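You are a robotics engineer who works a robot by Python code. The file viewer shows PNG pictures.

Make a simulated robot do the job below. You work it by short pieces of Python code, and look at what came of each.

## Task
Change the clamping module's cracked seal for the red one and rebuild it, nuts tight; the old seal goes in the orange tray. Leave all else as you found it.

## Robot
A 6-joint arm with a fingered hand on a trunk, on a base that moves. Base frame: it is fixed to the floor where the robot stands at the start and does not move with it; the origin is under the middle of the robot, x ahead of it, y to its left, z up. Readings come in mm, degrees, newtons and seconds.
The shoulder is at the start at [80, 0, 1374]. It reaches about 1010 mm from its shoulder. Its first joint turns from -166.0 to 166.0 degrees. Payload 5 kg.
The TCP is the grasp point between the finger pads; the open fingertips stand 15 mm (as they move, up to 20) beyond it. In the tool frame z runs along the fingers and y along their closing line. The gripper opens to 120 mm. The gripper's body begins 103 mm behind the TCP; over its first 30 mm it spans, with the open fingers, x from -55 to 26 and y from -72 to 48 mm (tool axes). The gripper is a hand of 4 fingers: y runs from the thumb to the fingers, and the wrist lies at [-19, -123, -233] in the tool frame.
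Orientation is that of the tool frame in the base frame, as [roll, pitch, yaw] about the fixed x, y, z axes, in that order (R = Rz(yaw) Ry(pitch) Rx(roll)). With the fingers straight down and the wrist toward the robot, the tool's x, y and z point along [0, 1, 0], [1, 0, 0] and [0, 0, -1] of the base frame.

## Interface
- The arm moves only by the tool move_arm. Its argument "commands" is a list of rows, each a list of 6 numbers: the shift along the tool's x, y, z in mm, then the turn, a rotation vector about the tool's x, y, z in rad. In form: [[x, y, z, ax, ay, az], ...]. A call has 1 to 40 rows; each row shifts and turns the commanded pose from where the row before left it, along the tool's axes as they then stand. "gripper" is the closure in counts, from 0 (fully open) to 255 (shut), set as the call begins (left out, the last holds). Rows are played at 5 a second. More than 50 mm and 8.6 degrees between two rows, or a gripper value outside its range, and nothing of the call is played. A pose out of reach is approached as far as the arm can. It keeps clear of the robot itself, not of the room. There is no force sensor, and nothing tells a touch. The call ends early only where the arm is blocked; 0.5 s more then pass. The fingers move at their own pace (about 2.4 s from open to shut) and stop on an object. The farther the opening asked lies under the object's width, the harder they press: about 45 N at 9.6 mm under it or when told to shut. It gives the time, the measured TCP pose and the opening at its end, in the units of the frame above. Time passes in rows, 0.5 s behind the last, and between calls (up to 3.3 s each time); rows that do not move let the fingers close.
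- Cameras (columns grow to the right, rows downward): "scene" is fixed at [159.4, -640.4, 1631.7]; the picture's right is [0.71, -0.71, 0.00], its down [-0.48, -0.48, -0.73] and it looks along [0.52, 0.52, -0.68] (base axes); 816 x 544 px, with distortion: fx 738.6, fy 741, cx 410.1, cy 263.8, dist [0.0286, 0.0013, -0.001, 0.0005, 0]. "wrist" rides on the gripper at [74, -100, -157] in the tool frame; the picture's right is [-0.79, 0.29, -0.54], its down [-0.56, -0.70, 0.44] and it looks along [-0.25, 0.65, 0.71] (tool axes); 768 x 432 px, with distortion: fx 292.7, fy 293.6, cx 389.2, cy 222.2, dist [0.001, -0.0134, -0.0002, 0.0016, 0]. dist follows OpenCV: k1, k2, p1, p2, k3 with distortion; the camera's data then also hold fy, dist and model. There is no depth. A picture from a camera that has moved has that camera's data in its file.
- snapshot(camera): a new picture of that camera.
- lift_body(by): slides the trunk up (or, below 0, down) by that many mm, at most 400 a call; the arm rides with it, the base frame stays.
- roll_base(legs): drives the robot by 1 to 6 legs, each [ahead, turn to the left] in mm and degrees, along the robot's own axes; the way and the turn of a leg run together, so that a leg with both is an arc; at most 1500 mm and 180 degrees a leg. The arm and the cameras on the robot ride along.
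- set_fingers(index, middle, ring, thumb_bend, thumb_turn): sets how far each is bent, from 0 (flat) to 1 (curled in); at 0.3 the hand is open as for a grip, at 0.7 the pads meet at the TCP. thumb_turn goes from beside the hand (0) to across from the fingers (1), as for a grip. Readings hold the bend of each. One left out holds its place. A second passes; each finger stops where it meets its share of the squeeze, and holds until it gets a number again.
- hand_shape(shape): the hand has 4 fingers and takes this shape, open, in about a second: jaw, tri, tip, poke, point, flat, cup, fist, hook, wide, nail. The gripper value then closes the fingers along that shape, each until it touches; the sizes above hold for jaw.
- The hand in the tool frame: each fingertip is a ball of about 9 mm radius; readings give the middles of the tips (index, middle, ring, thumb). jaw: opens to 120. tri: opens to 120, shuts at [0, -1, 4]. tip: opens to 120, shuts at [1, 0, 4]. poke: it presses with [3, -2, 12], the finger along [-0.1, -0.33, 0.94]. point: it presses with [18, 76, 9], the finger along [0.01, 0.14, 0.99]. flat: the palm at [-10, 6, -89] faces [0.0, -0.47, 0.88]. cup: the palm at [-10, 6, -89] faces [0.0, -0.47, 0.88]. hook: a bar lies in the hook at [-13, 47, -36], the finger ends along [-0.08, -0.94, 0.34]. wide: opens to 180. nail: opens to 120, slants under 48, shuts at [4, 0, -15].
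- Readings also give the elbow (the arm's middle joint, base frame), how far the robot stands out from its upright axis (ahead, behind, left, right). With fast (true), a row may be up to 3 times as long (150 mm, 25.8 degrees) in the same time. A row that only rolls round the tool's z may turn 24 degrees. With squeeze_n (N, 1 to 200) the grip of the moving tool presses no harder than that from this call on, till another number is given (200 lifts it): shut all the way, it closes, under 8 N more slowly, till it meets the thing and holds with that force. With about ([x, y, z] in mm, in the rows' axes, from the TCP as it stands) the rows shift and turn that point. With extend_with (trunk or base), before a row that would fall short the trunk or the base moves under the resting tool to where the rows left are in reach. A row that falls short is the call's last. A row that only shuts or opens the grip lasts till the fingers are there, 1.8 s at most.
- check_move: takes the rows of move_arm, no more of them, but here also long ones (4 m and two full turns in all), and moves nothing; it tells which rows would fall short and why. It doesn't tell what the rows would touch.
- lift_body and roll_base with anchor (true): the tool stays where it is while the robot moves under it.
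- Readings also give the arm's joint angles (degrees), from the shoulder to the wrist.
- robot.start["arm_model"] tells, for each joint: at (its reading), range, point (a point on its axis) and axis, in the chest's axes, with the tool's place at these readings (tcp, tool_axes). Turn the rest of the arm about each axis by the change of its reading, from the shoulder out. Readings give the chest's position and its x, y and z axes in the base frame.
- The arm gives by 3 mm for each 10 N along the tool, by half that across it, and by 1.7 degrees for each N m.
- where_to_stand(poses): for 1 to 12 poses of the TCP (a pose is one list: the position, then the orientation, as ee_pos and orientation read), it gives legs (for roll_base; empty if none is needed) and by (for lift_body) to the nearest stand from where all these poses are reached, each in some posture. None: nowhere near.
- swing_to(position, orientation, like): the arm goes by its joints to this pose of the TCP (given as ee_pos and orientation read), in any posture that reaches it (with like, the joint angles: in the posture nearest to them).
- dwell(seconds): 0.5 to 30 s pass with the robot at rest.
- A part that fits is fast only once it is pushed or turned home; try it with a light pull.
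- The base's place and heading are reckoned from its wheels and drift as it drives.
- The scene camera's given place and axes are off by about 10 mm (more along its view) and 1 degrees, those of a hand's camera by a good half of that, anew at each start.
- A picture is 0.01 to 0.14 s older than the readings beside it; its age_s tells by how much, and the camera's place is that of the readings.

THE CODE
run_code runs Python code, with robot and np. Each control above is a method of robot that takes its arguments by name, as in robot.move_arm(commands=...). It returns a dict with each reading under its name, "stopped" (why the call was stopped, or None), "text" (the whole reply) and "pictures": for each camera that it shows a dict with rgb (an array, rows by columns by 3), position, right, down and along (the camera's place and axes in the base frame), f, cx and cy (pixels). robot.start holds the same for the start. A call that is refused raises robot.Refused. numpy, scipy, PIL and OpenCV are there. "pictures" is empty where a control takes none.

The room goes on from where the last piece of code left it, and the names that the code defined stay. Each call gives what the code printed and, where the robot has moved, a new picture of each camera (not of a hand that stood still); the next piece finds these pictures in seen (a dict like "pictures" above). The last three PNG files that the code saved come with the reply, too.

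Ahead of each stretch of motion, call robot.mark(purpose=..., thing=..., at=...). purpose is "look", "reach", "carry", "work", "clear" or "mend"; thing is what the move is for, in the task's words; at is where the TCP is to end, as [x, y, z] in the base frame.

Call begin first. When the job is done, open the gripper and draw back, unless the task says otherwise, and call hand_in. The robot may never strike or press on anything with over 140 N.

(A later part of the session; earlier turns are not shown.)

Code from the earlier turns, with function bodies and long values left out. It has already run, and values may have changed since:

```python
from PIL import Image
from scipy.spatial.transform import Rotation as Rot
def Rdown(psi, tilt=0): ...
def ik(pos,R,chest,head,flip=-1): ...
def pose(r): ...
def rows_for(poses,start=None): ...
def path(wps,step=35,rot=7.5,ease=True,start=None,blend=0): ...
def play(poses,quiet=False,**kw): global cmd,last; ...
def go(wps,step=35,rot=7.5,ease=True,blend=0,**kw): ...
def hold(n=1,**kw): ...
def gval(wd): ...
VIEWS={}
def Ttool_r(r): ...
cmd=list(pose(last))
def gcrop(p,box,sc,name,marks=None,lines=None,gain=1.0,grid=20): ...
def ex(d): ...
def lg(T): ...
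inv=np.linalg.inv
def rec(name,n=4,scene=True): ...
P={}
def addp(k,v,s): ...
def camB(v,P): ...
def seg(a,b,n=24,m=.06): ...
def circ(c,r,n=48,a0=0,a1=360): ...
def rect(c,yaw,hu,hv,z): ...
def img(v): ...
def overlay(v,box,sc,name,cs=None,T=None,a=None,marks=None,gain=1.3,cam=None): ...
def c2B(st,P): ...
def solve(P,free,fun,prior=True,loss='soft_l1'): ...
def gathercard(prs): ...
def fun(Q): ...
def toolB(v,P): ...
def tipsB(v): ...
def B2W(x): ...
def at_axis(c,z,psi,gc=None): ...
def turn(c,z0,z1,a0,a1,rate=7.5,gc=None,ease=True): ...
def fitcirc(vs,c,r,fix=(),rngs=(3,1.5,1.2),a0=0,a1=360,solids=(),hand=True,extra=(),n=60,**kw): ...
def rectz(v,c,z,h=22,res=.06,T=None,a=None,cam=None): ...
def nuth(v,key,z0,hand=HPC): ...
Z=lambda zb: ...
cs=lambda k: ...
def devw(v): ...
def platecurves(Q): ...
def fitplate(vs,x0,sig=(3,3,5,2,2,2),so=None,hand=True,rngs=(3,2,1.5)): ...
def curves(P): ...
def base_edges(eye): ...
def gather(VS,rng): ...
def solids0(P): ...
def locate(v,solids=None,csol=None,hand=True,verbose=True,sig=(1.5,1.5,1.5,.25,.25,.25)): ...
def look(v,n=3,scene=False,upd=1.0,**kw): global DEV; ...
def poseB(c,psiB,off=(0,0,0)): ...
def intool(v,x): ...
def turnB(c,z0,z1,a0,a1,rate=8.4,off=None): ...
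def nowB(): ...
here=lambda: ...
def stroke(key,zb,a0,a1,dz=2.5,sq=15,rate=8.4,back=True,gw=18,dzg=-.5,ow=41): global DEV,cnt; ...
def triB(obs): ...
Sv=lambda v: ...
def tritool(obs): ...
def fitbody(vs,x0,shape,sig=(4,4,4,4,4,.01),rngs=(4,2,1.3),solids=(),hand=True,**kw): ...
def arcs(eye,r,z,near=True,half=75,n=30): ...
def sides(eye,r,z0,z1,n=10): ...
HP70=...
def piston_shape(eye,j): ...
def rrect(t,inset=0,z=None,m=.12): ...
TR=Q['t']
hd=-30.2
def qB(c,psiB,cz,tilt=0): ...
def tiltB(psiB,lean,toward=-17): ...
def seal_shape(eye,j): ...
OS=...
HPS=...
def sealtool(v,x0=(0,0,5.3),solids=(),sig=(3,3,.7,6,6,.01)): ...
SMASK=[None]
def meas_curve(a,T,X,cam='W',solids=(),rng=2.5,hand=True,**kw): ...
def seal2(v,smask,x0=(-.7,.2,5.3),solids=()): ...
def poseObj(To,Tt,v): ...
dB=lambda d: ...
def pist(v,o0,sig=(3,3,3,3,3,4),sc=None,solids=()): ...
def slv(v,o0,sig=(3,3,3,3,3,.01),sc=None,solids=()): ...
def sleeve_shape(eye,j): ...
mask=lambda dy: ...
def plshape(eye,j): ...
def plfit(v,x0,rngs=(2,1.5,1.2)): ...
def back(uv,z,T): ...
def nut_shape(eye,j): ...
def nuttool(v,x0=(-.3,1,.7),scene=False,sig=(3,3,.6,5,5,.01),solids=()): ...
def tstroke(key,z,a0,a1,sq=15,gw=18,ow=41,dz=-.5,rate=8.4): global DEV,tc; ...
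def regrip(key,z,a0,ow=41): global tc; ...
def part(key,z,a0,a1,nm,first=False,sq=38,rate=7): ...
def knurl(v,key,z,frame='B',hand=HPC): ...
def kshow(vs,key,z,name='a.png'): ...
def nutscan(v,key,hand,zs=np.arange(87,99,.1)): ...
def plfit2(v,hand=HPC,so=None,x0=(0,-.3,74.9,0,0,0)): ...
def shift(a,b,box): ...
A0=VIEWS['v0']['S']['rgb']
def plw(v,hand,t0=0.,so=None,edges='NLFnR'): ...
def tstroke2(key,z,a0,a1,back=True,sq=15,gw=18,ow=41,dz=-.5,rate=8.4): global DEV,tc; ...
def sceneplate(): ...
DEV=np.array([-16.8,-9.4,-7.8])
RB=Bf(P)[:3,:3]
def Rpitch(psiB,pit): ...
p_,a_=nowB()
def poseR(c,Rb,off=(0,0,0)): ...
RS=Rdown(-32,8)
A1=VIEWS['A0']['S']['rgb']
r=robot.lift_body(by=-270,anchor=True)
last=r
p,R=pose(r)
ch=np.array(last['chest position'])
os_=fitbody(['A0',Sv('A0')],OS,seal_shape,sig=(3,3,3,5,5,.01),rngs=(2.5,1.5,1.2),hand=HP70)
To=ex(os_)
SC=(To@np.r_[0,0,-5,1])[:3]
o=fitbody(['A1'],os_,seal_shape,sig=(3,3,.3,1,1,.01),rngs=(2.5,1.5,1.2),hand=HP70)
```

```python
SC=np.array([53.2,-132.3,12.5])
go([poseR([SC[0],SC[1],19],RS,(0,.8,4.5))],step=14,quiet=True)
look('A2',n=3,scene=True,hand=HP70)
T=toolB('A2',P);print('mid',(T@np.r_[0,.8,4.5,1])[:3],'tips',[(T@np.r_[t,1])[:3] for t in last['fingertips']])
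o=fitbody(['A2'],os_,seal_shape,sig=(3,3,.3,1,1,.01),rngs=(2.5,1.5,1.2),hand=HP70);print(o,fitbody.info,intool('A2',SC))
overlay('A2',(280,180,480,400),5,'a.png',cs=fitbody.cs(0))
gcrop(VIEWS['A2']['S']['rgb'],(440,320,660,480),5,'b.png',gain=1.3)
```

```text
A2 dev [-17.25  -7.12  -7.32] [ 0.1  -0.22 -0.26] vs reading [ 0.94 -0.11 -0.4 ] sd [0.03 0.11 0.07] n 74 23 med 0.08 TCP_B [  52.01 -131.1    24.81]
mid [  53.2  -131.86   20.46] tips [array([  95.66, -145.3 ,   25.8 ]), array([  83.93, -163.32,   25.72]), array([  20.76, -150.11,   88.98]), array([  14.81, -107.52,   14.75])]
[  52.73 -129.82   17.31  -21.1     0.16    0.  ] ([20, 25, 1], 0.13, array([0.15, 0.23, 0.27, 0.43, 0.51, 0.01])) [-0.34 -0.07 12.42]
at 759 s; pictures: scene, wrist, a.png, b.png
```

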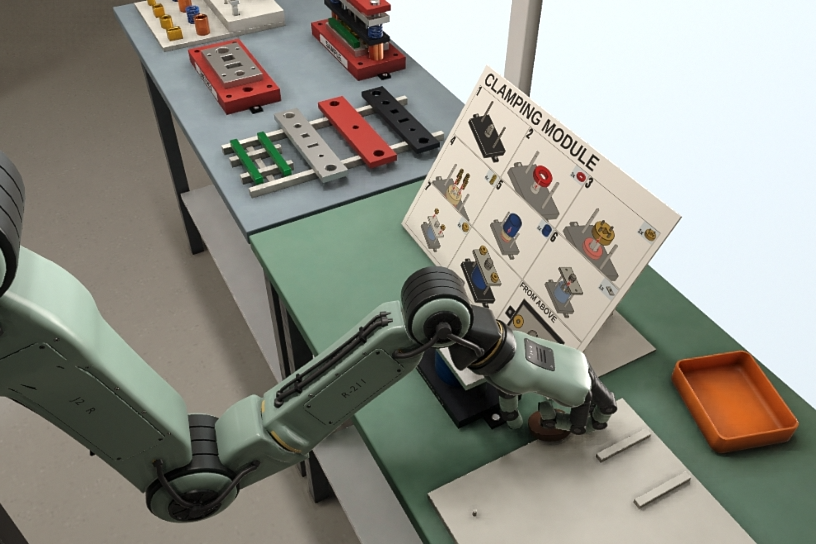

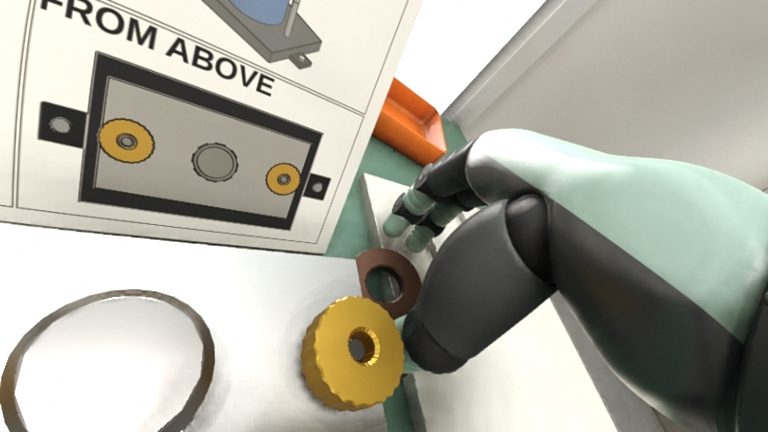

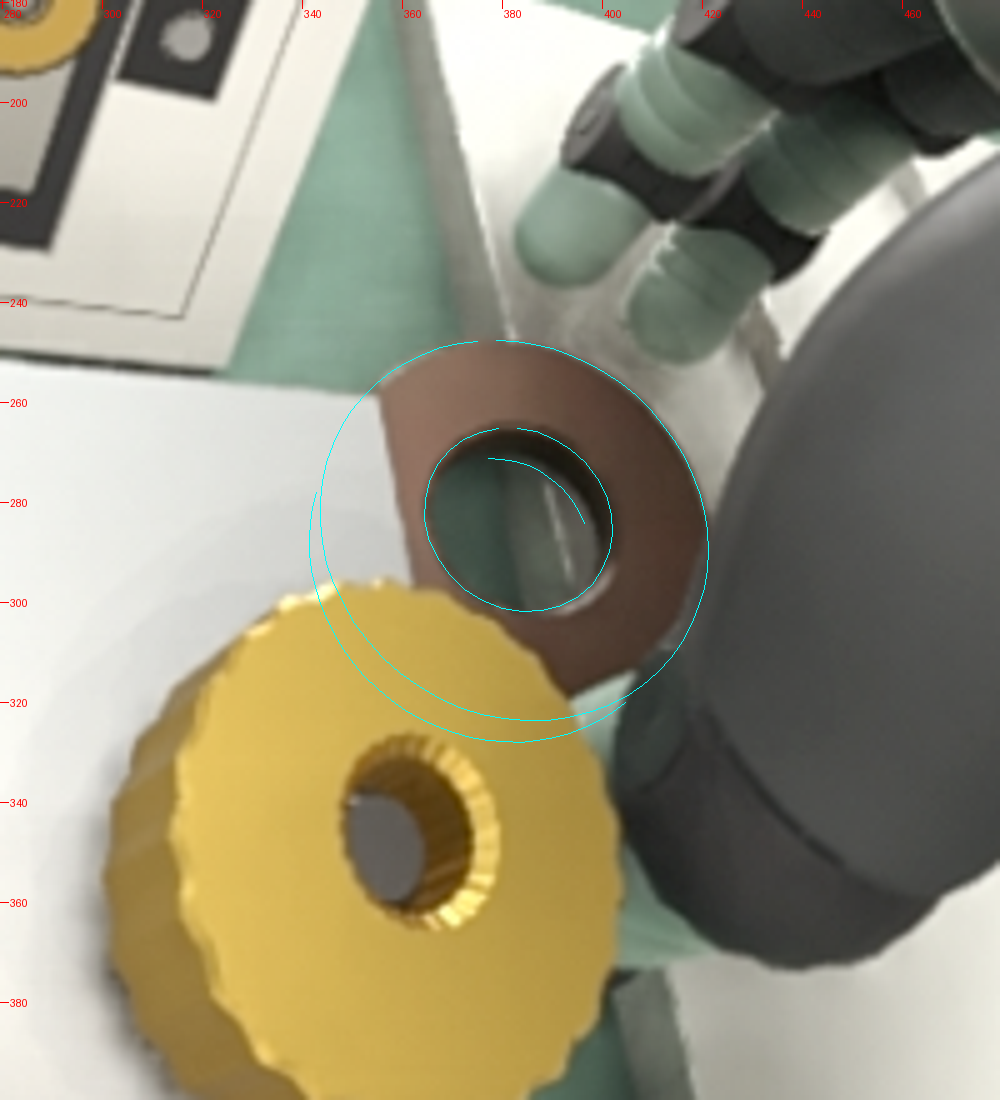

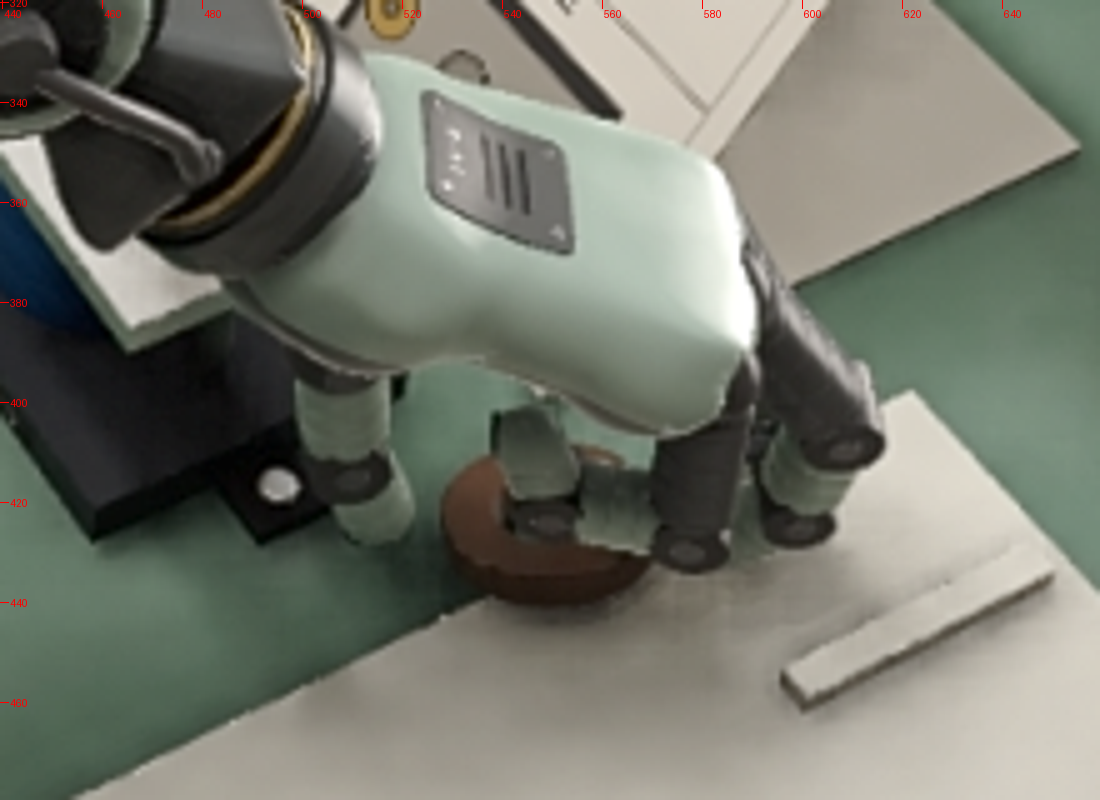

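```python
go([(cmd[0]+dB([-.2,.3,-7.2]),cmd[1])],step=4,quiet=True)
hold(1,gripper=255,squeeze_n=12,quiet=True);hold(3)
look('A3',n=3,scene=True,hand=HPS,upd=0)
T=toolB('A3',P);print('mid',(T@np.r_[0,.8,4.5,1])[:3],'tips',[(T@np.r_[t,1])[:3] for t in last['fingertips']])
o=fitbody(['A3'],os_,seal_shape,sig=(3,3,1,4,4,.01),rngs=(3,2,1.2),hand=HPS,solids=[('b',(0,0),38,68,65,75),('c',P['nR'],16,76,91)]);print(o,fitbody.info)
To=ex(o);print('tips in seal frame',[(inv(To)@T@np.r_[t,1])[:3] for t in last['fingertips']])
overlay('A3',(310,190,470,360),6,'a.png',cs=fitbody.cs(0))
gcrop(VIEWS['A3']['S']['rgb'],(470,370,630,470),7,'b.png',gain=1.4)
```

```text
t 762.2 pos [ 686.3 -376.5  841.8] psi -48.3 dpos [-17.24  -9.31  -5.6 ] drot [-0.42  0.11  0.23] w 47.5 tips [[11.3, 32.9, 5.3], [-10.6, 32.4, 4.2], [-33.0, -6.7, -75.3], [-0.2, -35.6, 2.7]] q [-2.0, 10.6, 0.0, 116.3, -14.5, -83.7, 15.9] chest [142.6, -39.9, 1274.2]
A3 dev [-16.25  -8.38  -4.72] [-0.4  -0.22 -0.25] vs reading [ 1.36  0.08 -0.88] sd [0.04 0.11 0.07] n 70 19 med 0.08 TCP_B [  53.14 -131.72   20.21]
mid [  54.36 -132.5    15.87] tips [array([  87.41, -139.66,   19.72]), array([  75.32, -157.93,   20.83]), array([  20.94, -150.21,   93.87]), array([  23.41, -113.58,   12.33])]
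[  53.73 -128.35   18.32  -25.74   -4.76    0.  ] ([6, 19, 9], 0.16, array([0.3 , 0.46, 0.5 , 0.67, 0.82, 0.01]))
tips in seal frame [array([ 33.47, -10.18,  -6.36]), array([ 21.18, -27.34, -12.31]), array([-27.02, -53.06,  60.94]), array([-30.43,  15.35,   3.46])]
at 762 s; pictures: scene, wrist, a.png, b.png
```

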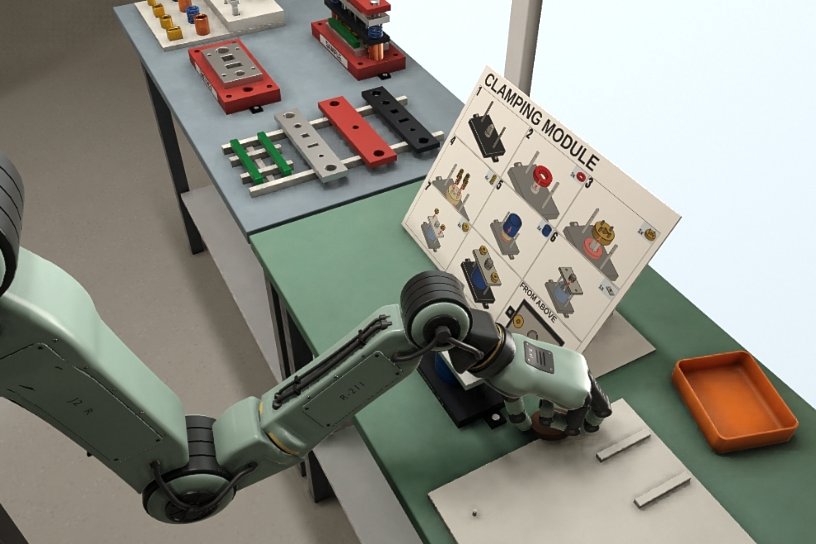

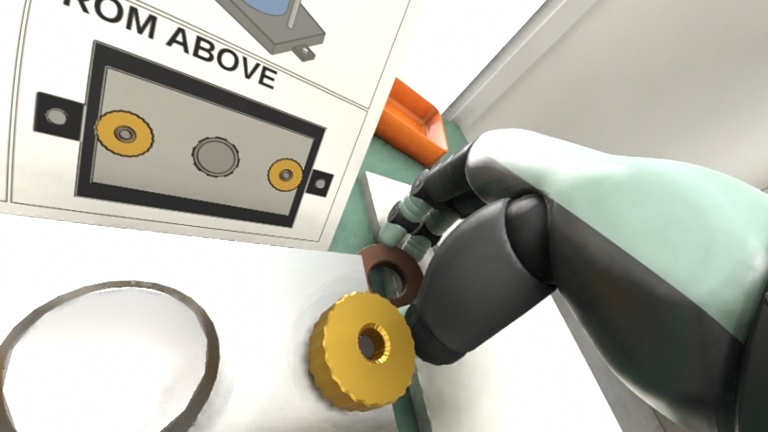

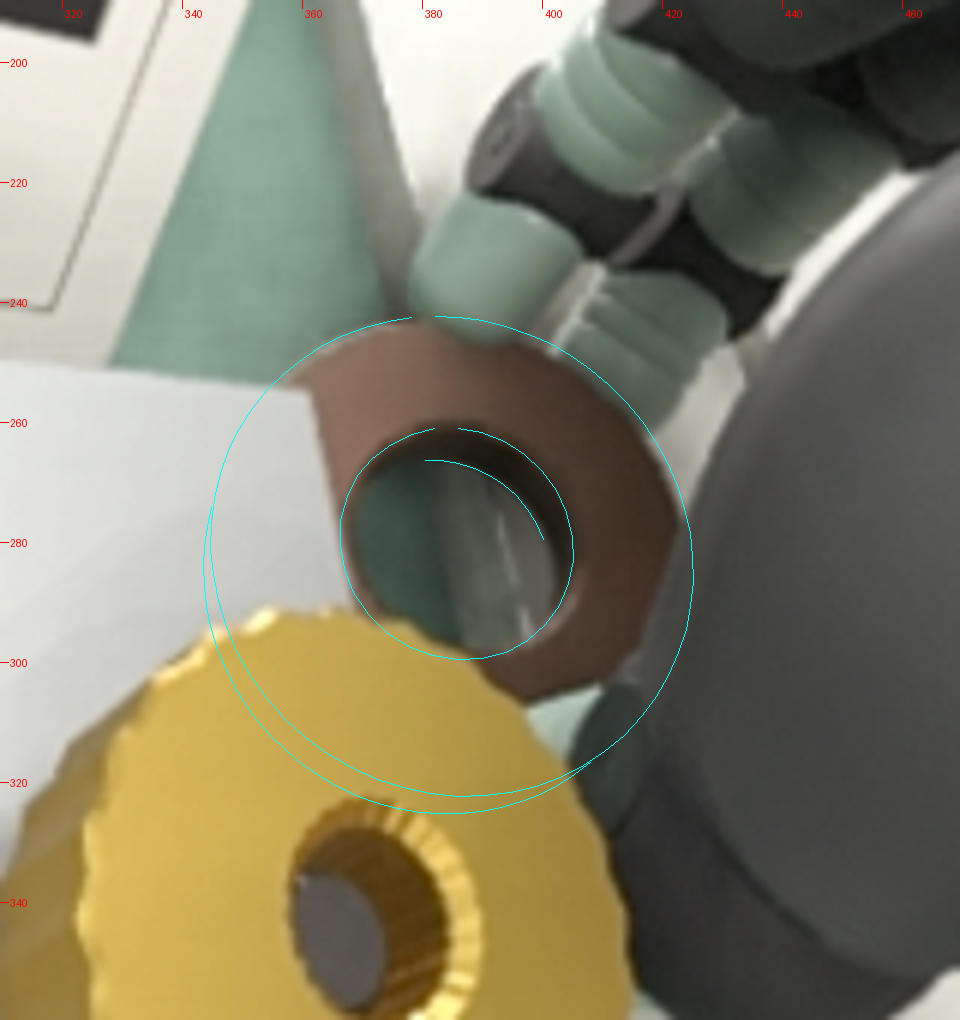

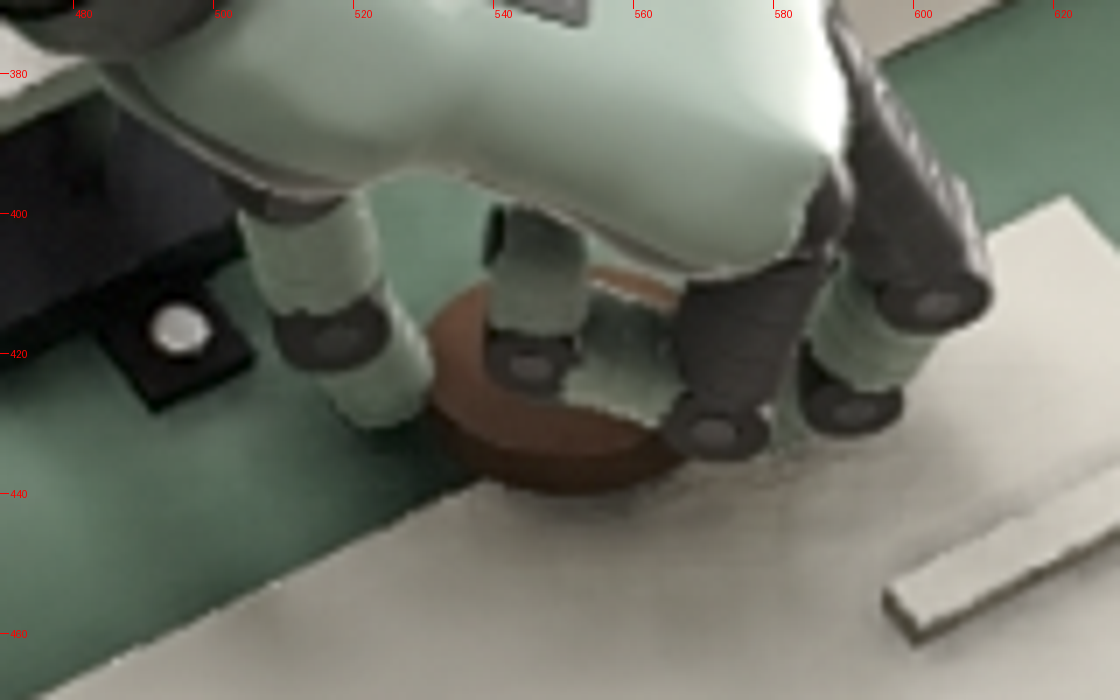

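```python
print([(v,VIEWS[v]['r']['width']) for v in ['o1','o2','o3','o4','o5','r0','r1','r2','r3','r4','r5','r6','r7','r8']])
go([(cmd[0]+dB([0,0,4]),cmd[1]),(cmd[0]+dB([0,-4,20]),cmd[1])],step=7,quiet=True)
look('A4',n=3,scene=True,hand=HPS,upd=1);print(last['width'],last['fingertips'])
SOc=[('b',(0,0),38,68,65,75),('c',P['nR'],16,76,91)]
def sealfit(v,x0,smask=None,so=SOc):
    T=toolB(v,P);SMASK[0]=smask
    o=fitbody([v]+([Sv(v)] if smask is not None else []),x0,seal_shape,sig=(3,3,2,5,5,.01),rngs=(3,2,1.2),hand=HPS,solids=so);SMASK[0]=None
    To=ex(o);print(v,o,fitbody.info,'\n tips in seal frame',[(inv(To)@T@np.r_[t,1])[:3] for k,t in enumerate(VIEWS[v]['r']['fingertips']) if k!=2]);return o
x0=os_+np.r_[toolB('A4',P)[:3,3]-toolB('A3',P)[:3,3]+[1,1,0],0,0,0]
o4=sealfit('A4',x0)
overlay('A4',(310,190,470,360),6,'a.png',cs=fitbody.cs(0))
overlay('A4',(480,360,630,460),7,'b.png',cs=[c@ex(o4)[:3,:3].T+ex(o4)[:3,3] for c in seal_shape((inv(ex(o4))@Sv('A4')[1])[:3,3],1)],a=Sv('A4')[0],T=Sv('A4')[1],cam='S')
```

```text
[('o1', 71.7), ('o2', 71.6), ('o3', 48.1), ('o4', 45.7), ('o5', 42.0), ('r0', 68.0), ('r1', 68.1), ('r2', 55.3), ('r3', 46.6), ('r4', 46.2), ('r5', 45.4), ('r6', 45.4), ('r7', 45.3), ('r8', 78.3)]
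A4 dev [-16.99  -8.    -6.97] [-0.04 -0.06 -0.27] vs reading [ 0.73 -0.81  0.16] sd [0.03 0.11 0.07] n 82 28 med 0.08 TCP_B [  52.32 -135.57   37.96]
47.0 [[10.3, 31.7, 4.6], [-10.3, 31.1, 4.1], [-32.9, -4.6, -78.2], [-0.1, -35.1, 3.8]]
A4 [  51.77 -131.84   39.04  -17.91   -2.87    0.  ] ([17, 15, 15, 10], 0.17, array([0.21, 0.32, 0.45, 0.38, 0.56, 0.01])) 
 tips in seal frame [array([ 33.02, -10.61,  -6.43]), array([ 21.52, -27.17, -10.73]), array([-28.95,  16.27,  -3.5 ])]
at 763 s; pictures: scene, wrist, a.png, b.png
```

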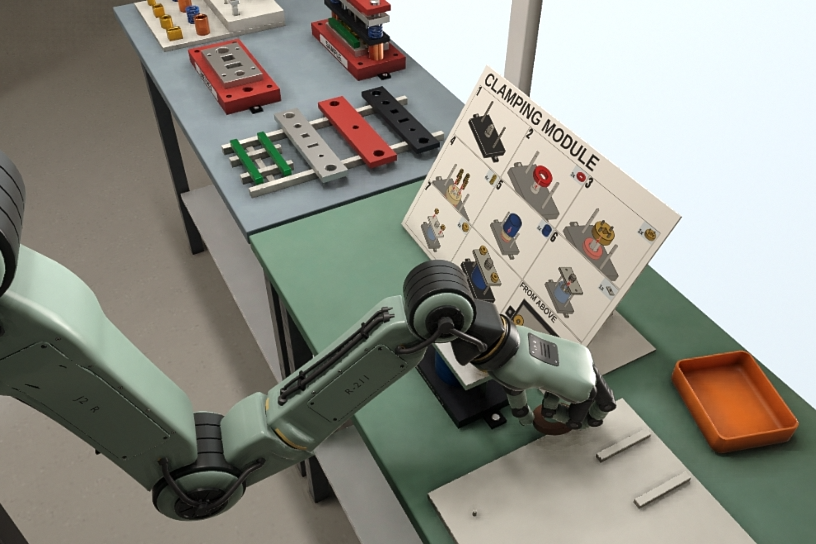

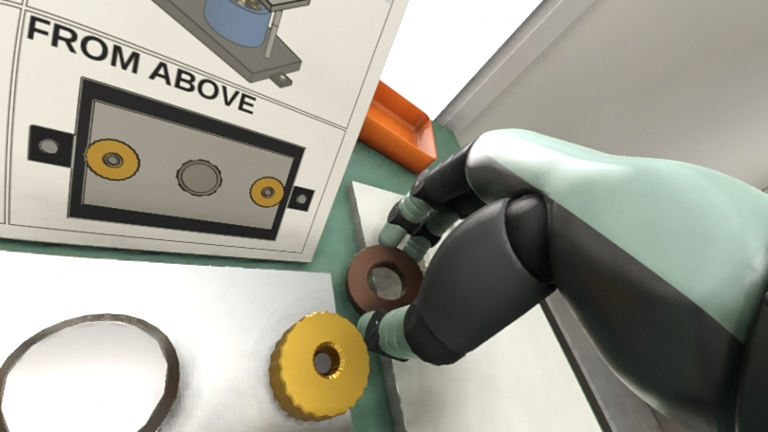

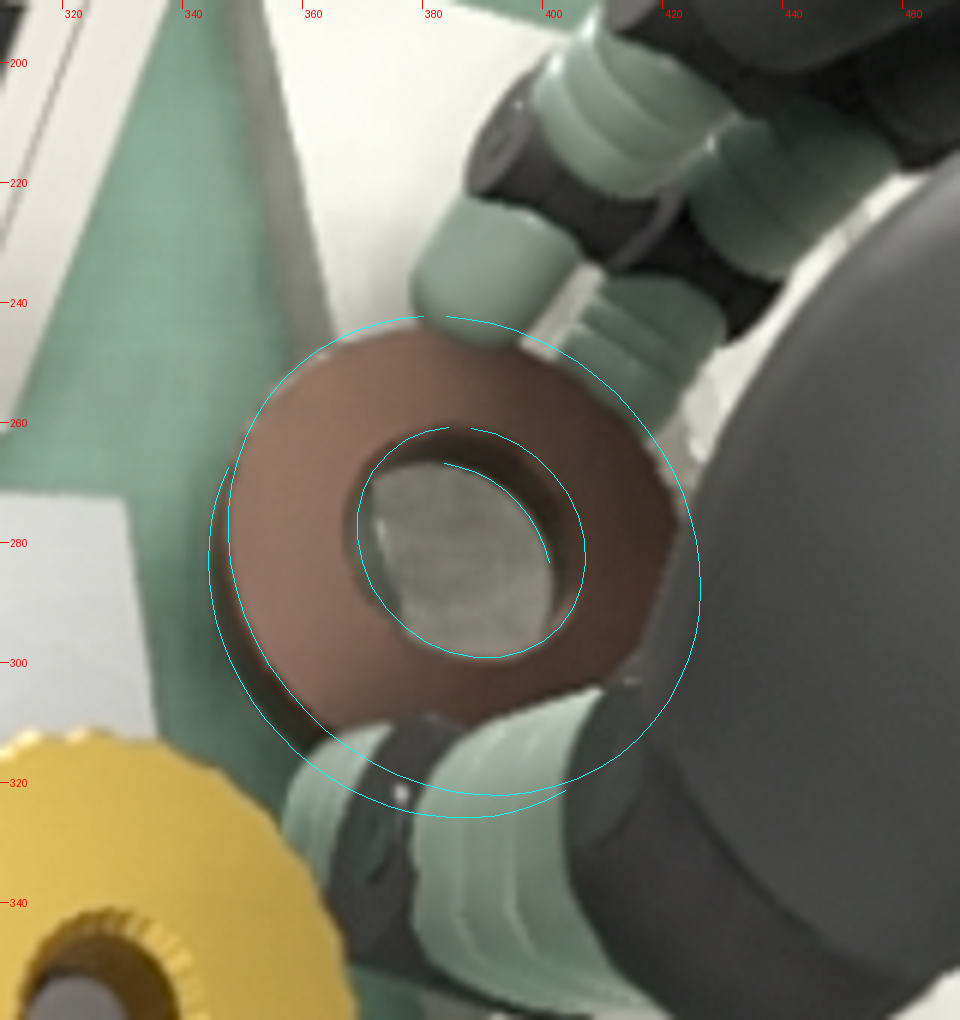

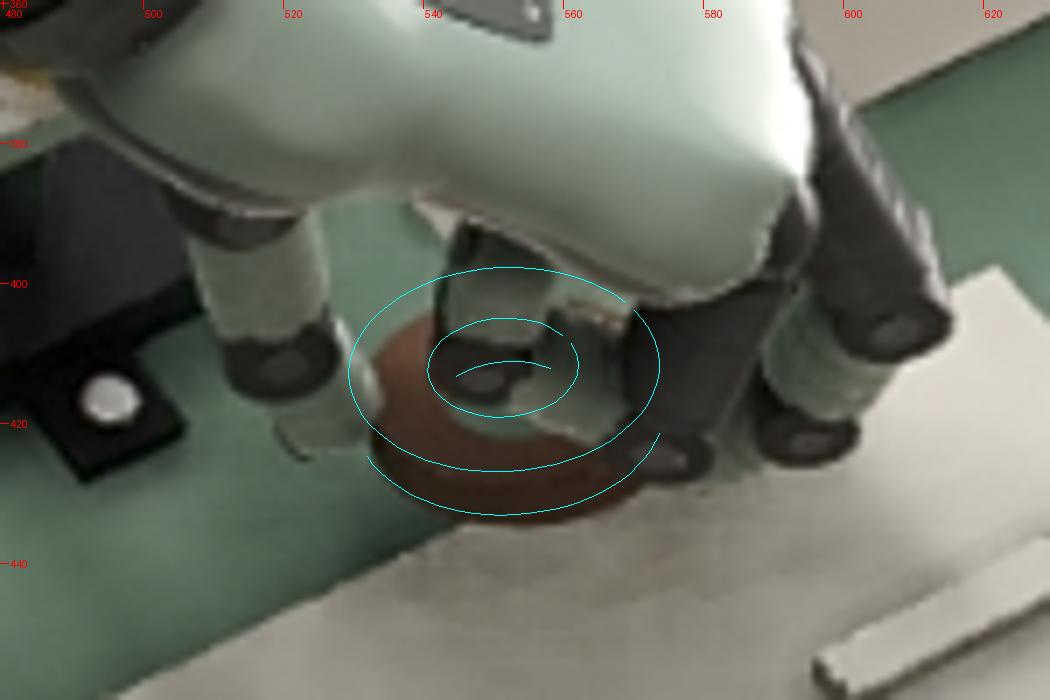

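```python
sm=[(500,380),(620,380),(620,430),(582,430),(566,426),(562,422),(549,419),(540,416),(539,403),(535,408),(535,420),(530,426),(500,426)]
o4=sealfit('A4',o4+[1.5,-2,-3,0,3,0],sm)
overlay('A4',(310,190,470,360),6,'a.png',cs=fitbody.cs(0))
overlay('A4',(480,360,630,460),7,'b.png',cs=fitbody.cs(1),a=Sv('A4')[0],T=Sv('A4')[1],cam='S')
Ts=inv(toolB('A4',P))@ex(o4);print('seal in tool',Ts[:3,3],Ts[:3,2])
print(TR)
for psi,l in [(30,10),(30,14),(25,10),(20,10),(30,6)]:
    R=tiltB(psi,l);print(psi,l,'normal',(R@Ts[:3,2]).round(2),'y',R[:,1].round(2),'z',R[:,2].round(2),ik(B2W([282,-218,22]),RB@R,ch,hd))
```

```text
A4 [  53.61 -134.15   35.64  -20.19   -1.75    0.  ] ([21, 11, 14, 10, 4, 8, 24], 0.26, array([0.11, 0.08, 0.13, 0.32, 0.4 , 0.01])) 
 tips in seal frame [array([31.38, -9.51, -2.18]), array([ 19.9 , -25.84,  -7.35]), array([-30.54,  17.51,   0.64])]
seal in tool [1.89 0.02 2.34] [ 0.28 -0.07 -0.96]
[ 285.81 -217.35  -17.03   52.95   63.28   32.93]
30 10 normal [-0.36  0.25  0.9 ] y [0.86 0.5  0.12] z [ 0.17 -0.05 -0.98] [ 11.75  56.42   0.    36.87  34.7  -64.48 -64.93]
30 14 normal [-0.42  0.27  0.87] y [0.85 0.51 0.16] z [ 0.23 -0.07 -0.97] [ 11.93  52.17   0.    44.15  35.61 -63.8  -65.64]
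25 10 normal [-0.34  0.27  0.9 ] y [0.9  0.43 0.13] z [ 0.17 -0.05 -0.98] [ 11.33  53.59   0.    42.38  32.19 -63.84 -58.2 ]
20 10 normal [-0.32  0.28  0.9 ] y [0.93 0.35 0.14] z [ 0.17 -0.05 -0.98] [ 10.82  51.28   0.    46.8   29.44 -62.93 -51.65]
30 6 normal [-0.3   0.23  0.93] y [0.86 0.5  0.07] z [ 0.1  -0.03 -0.99] [ 11.58  62.63   0.    25.09  34.51 -63.05 -65.79]
at 763 s; pictures: a.png, b.png
```

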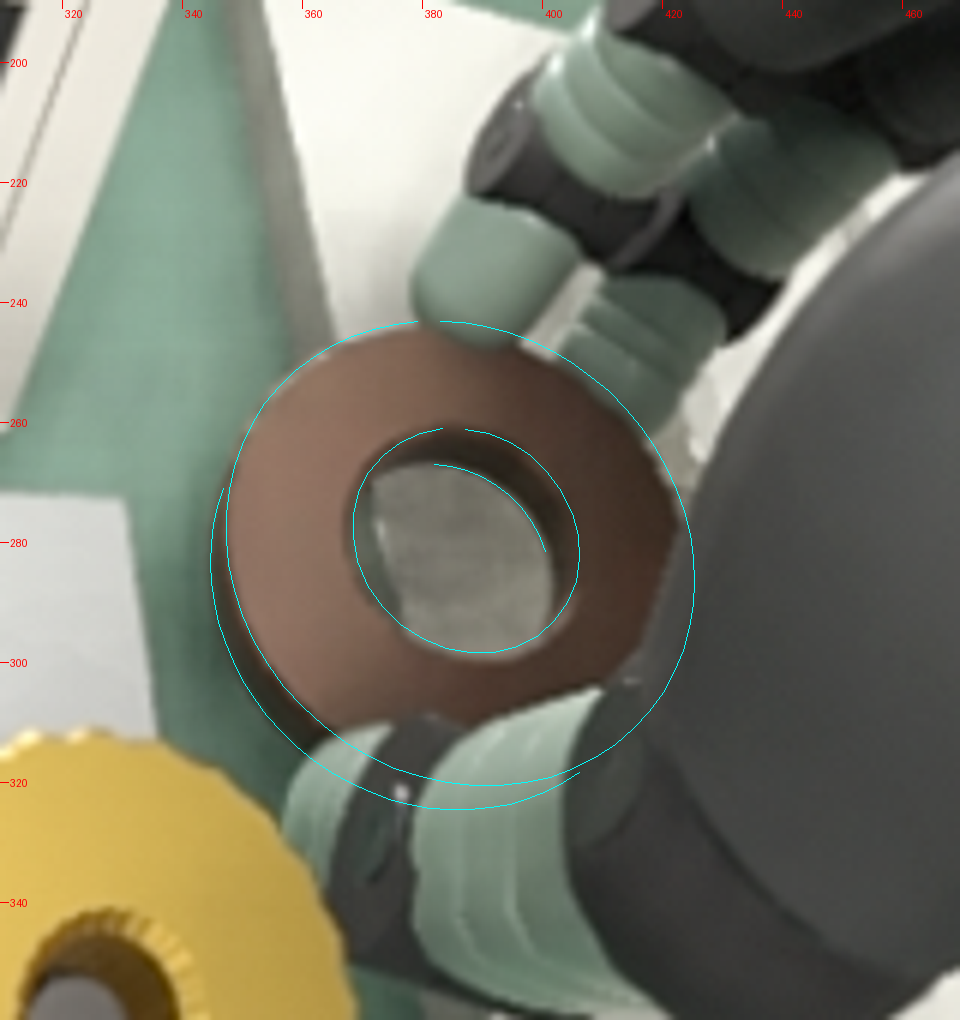

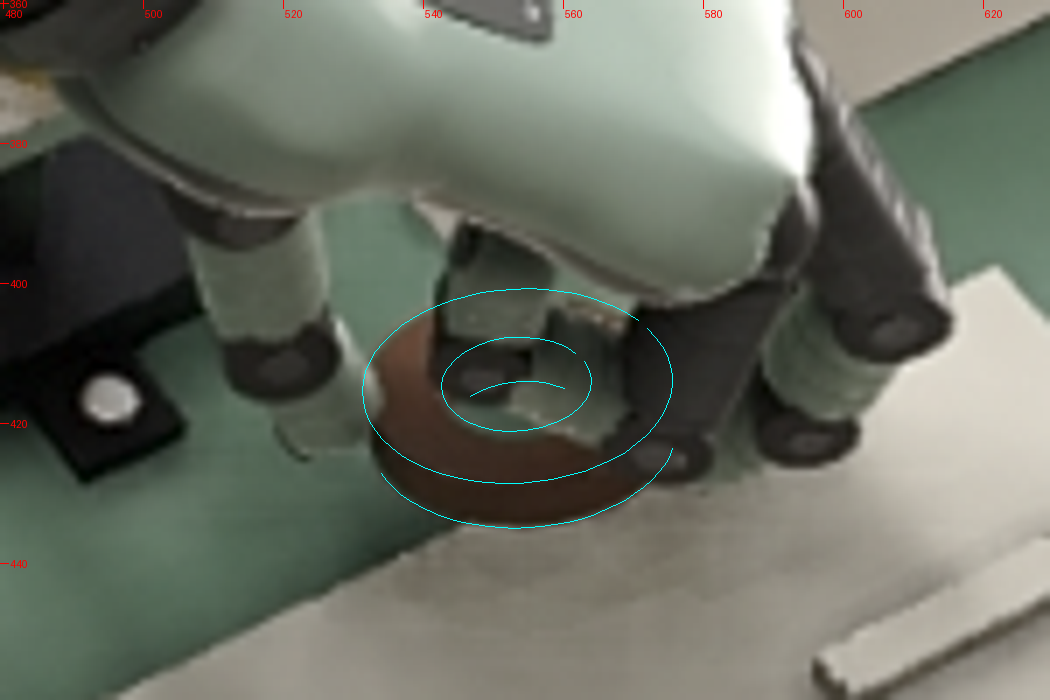

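```python
def Rq(psi,pit,rol): return Rdown(psi,pit)@Rot.from_euler('y',rol,degrees=True).as_matrix()
res=[]
for psi in (24,28,32,36):
  for pit in (0,4,8,12,16):
    for rol in (-12,-8,-4,0,4,8):
        R=Rq(psi,pit,rol);q=ik(B2W([280,-223,26]),RB@R,ch,hd)
        if q is not None and q[3]>27: res.append((round(np.degrees(np.arccos((R@Ts[:3,2])[2])),1),psi,pit,rol,q[3].round(0),(R@[74,-100,-157]+[280,-223,26]).round(0)))
for r_ in sorted(res,key=lambda x:x[0])[:14]: print(r_)
```

```text
(np.float64(20.2), 24, 8, 0, np.float64(31.0), array([ 139., -205.,  168.]))
(np.float64(20.5), 24, 0, -4, np.float64(29.0), array([ 154., -186.,  177.]))
(np.float64(21.7), 24, 4, -4, np.float64(36.0), array([ 145., -190.,  170.]))
(np.float64(21.7), 28, 4, -4, np.float64(29.0), array([ 143., -200.,  170.]))
(np.float64(22.8), 24, 12, 0, np.float64(35.0), array([ 131., -208.,  159.]))
(np.float64(23.5), 24, 8, -4, np.float64(40.0), array([ 136., -194.,  162.]))
(np.float64(23.5), 24, 16, 4, np.float64(27.0), array([ 126., -223.,  154.]))
(np.float64(23.5), 28, 8, -4, np.float64(34.0), array([ 134., -205.,  162.]))
(np.float64(24.4), 24, 0, -8, np.float64(38.0), array([ 150., -177.,  171.]))
(np.float64(24.4), 28, 0, -8, np.float64(34.0), array([ 147., -186.,  171.]))
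(np.float64(24.4), 32, 0, -8, np.float64(28.0), array([ 145., -195.,  171.]))
(np.float64(25.4), 24, 4, -8, np.float64(43.0), array([ 141., -181.,  164.]))
(np.float64(25.4), 28, 4, -8, np.float64(39.0), array([ 138., -191.,  164.]))
(np.float64(25.4), 32, 4, -8, np.float64(34.0), array([ 136., -201.,  164.]))
at 763 s; pictures: none, as the robot has not moved
```

```python
RT=Rq(28,6,-3);print(ik(B2W([280,-223,26]),RB@RT,ch,hd),ik(B2W([280,-223,72]),RB@RT,ch,hd))
wps=[poseR([58,-165,62],Rq(-27,8,0)),poseR([120,-215,76],Rq(0,7,-1)),poseR([230,-224,76],Rq(24,6,-3)),poseR([280,-223,72],RT)]
ps=path(wps,22,5.5,True,blend=20)
chk=robot.check_move(commands=rows_for(ps+[poseR([280,-223,24],RT)]));print(len(ps),chk['text'] if isinstance(chk,dict) else chk)
```

```text
[ 12.51  60.69   0.    29.04  35.89 -64.12 -63.53] [ 12.51  59.94   0.    38.32  33.88 -71.12 -58.25]
15 every row is in reach
fingertips at the last pose, as now bent (base frame): [[909.0, -511.0, 842.0], [912.0, -533.0, 844.0], [872.0, -559.0, 923.0], [845.0, -535.0, 837.0]]
at 763 s; pictures: scene, wrist
```

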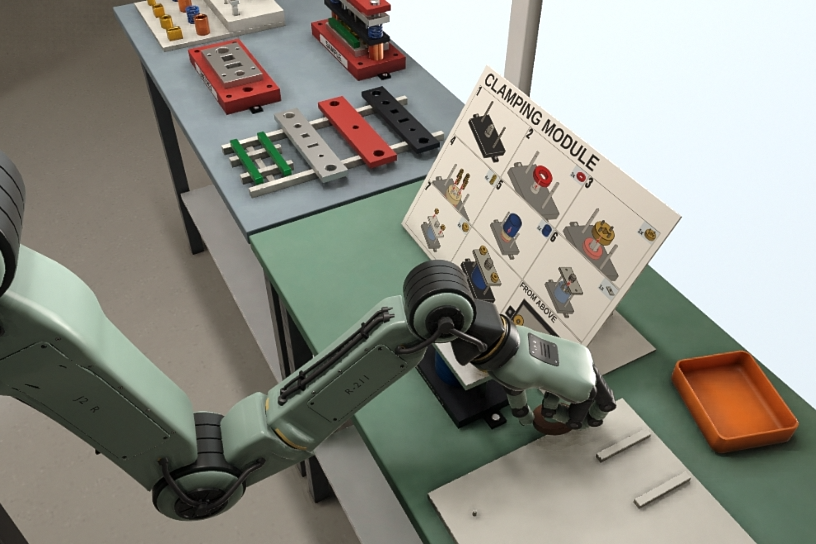

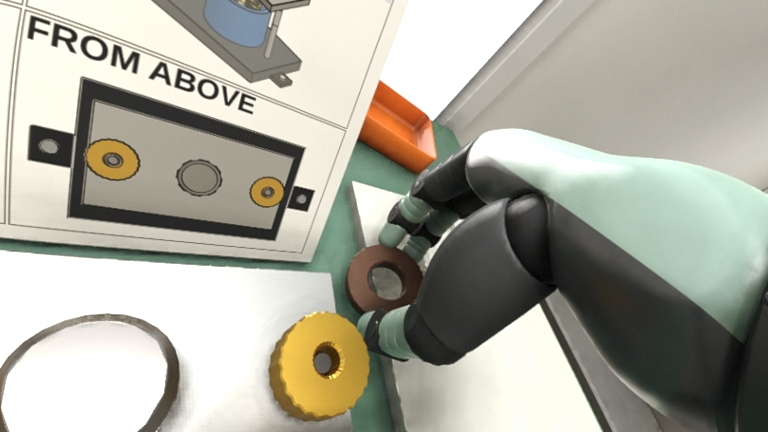

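```python
robot.mark(purpose='carry',thing='old seal',at=list(B2W([280,-223,26])))
play(ps)
rec('A5',3,True);addp('dA5',lg(inv(VIEWS['A5']['T'])@Ttool_r(VIEWS['A5']['r'])),[1.5,1.5,1.5,.25,.25,.25])
print(devw('A5'),toolB('A5',P)[:3,3])
def trayc(TR,z,hx,hy):
    q=rect(TR[:2],TR[2],hx,hy,z);return np.vstack([q,q[:1]])
cs=[np.vstack([seg(q[i],q[i+1],10) for i in range(4)]) for q in [trayc(TR,TR[5],TR[3],TR[4])]]
overlay('A5',(200,100,600,432),3.3,'a.png',cs=cs)
overlay('A5',(620,290,816,480),5.5,'b.png',cs=cs,a=Sv('A5')[0],T=Sv('A5')[1],cam='S')
```

```text
t 766.9 pos [ 877.3 -527.4  893.5] psi 11.7 dpos [-18.29  -7.44  -7.72] drot [0.01 0.26 0.32] w 47.0 tips [[10.3, 31.7, 4.6], [-11.1, 32.2, 4.0], [-32.9, -4.6, -78.2], [0.5, -35.1, 2.4]] q [12.5, 60.3, 0.0, 37.4, 33.9, -71.0, -58.8] chest [142.9, -40.0, 1274.2]
[-18.29  -7.44  -7.72] [ 278.59 -222.84   71.25]
at 767 s; pictures: scene, wrist, a.png, b.png
```

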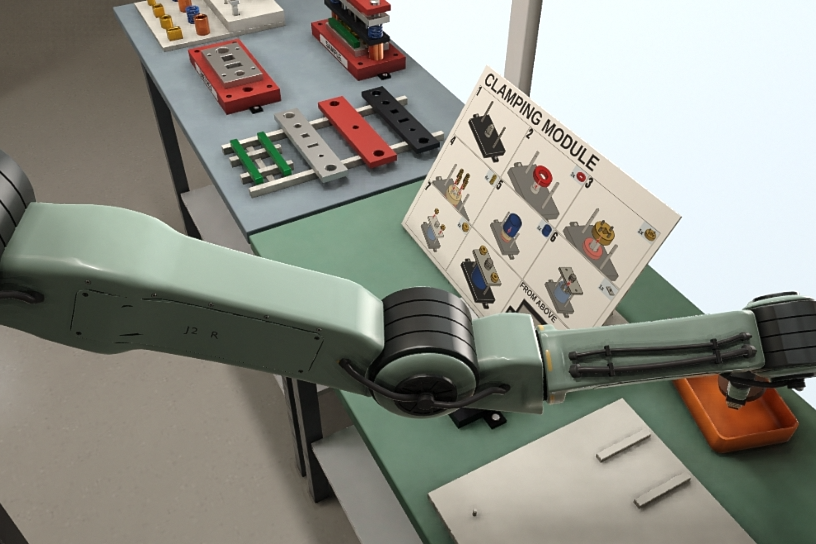

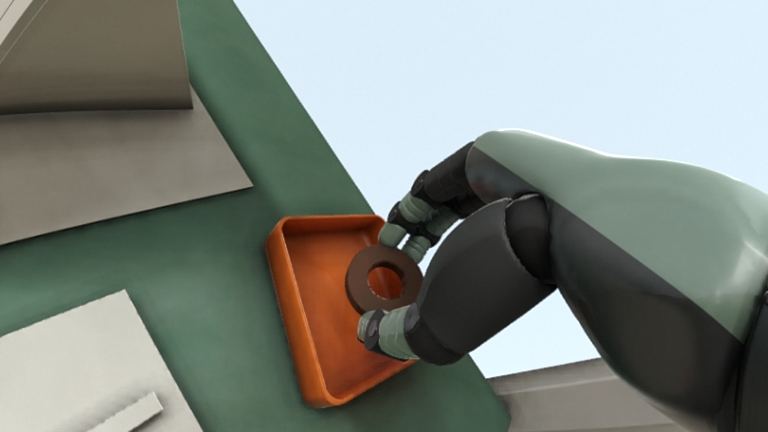

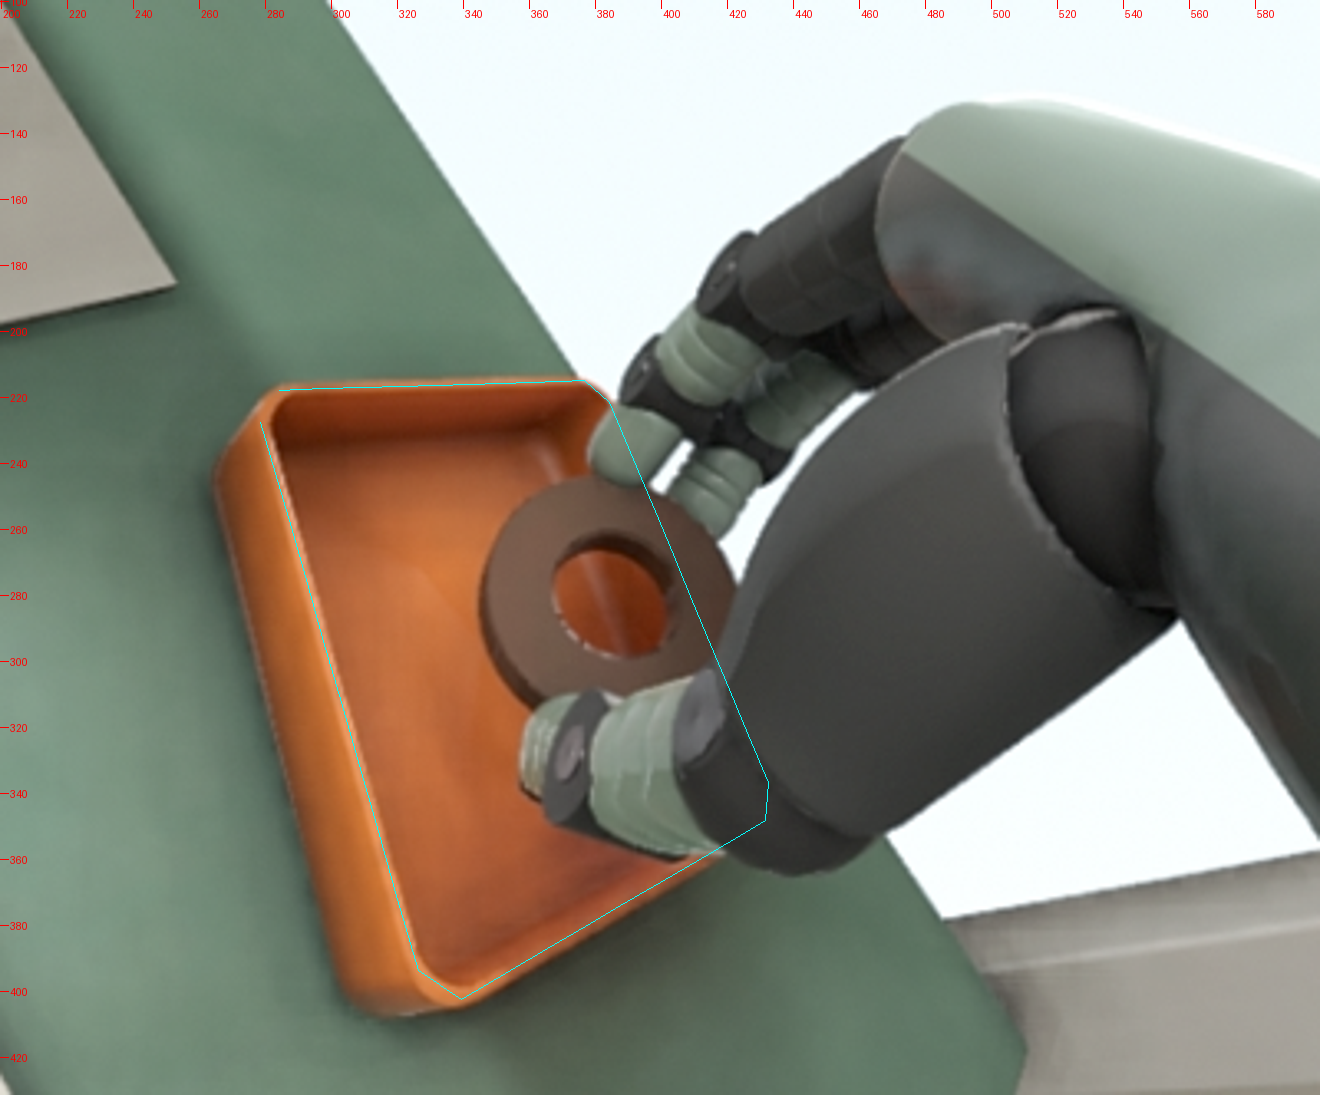

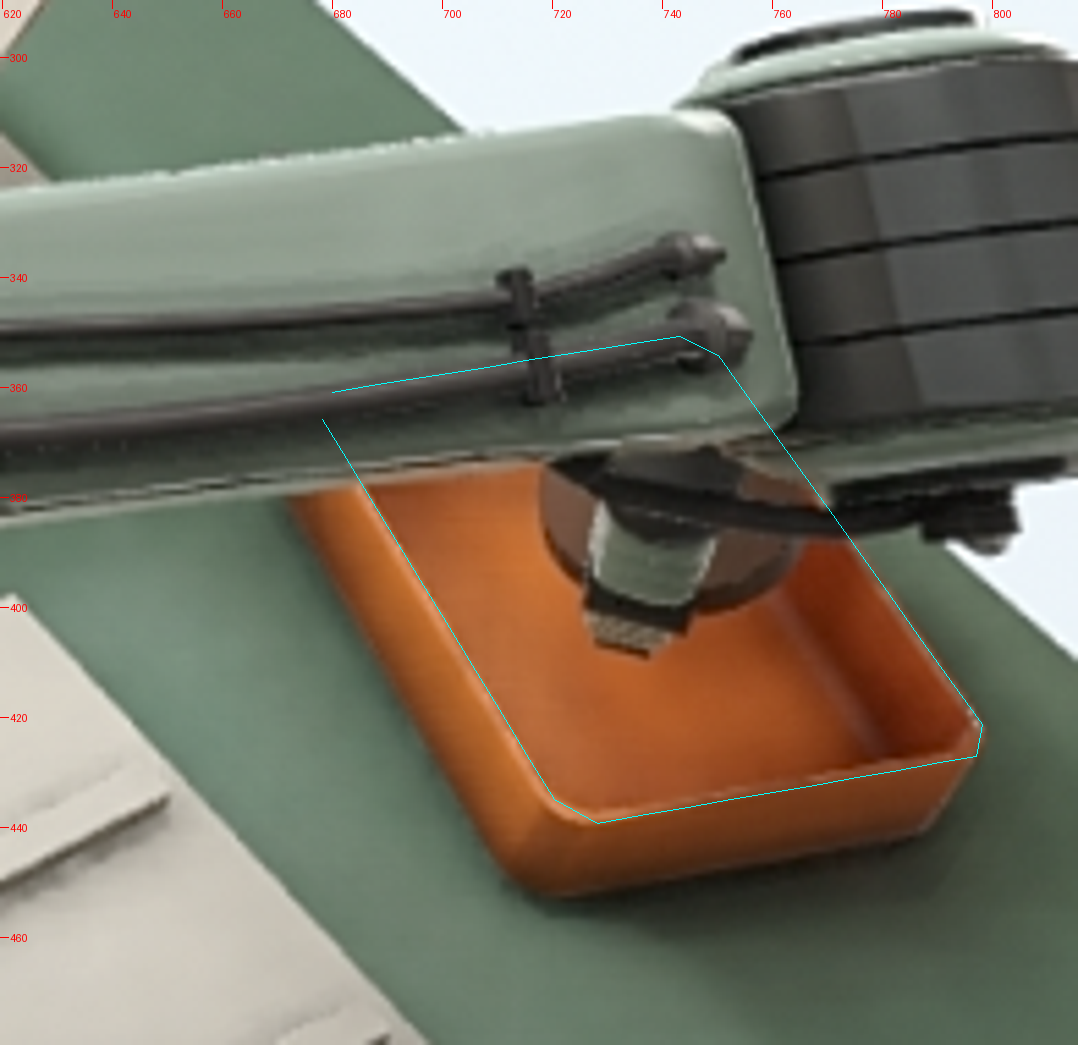

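```python
DEV=devw('A5').copy()
go([poseR([281,-222,40],RT),poseR([281,-222,25.5],RT)],step=14)
rec('A6',3,True);addp('dA6',lg(inv(VIEWS['A6']['T'])@Ttool_r(VIEWS['A6']['r'])),[1.5,1.5,1.5,.25,.25,.25])
T=toolB('A6',P);print(devw('A6'),T[:3,3],last['elbow'])
To=T@Ts;X=circ([0,0,-10],27.5,60)@To[:3,:3].T+To[:3,3];print('seal lowest',X[:,2].min())
cs2=[c@To[:3,:3].T+To[:3,3] for c in seal_shape((inv(To)@camB('A6',P))[:3,3],0)]
overlay('A6',(260,140,500,400),4.2,'a.png',cs=cs+cs2,gain=1.6)
overlay('A6',(650,340,816,480),6,'b.png',cs=cs+[X],a=Sv('A6')[0],T=Sv('A6')[1],cam='S',gain=1.5)
```

```text
t 768.4 pos [ 881.5 -527.6  848.3] psi 11.7 dpos [-16.6   -7.77  -7.17] drot [-0.26  0.1   0.33] w 47.0 tips [[10.3, 31.7, 4.6], [-11.1, 32.2, 4.0], [-32.9, -4.6, -78.2], [0.5, -35.1, 2.4]] q [12.3, 62.7, 0.0, 24.7, 36.4, -62.3, -65.1] chest [142.9, -40.1, 1274.2]
[-16.6   -7.77  -7.17] [ 282.72 -221.83   26.05] [490.9, -336.3, 1120.9]
seal lowest 4.143744661765037
at 768 s; pictures: scene, wrist, a.png, b.png
```

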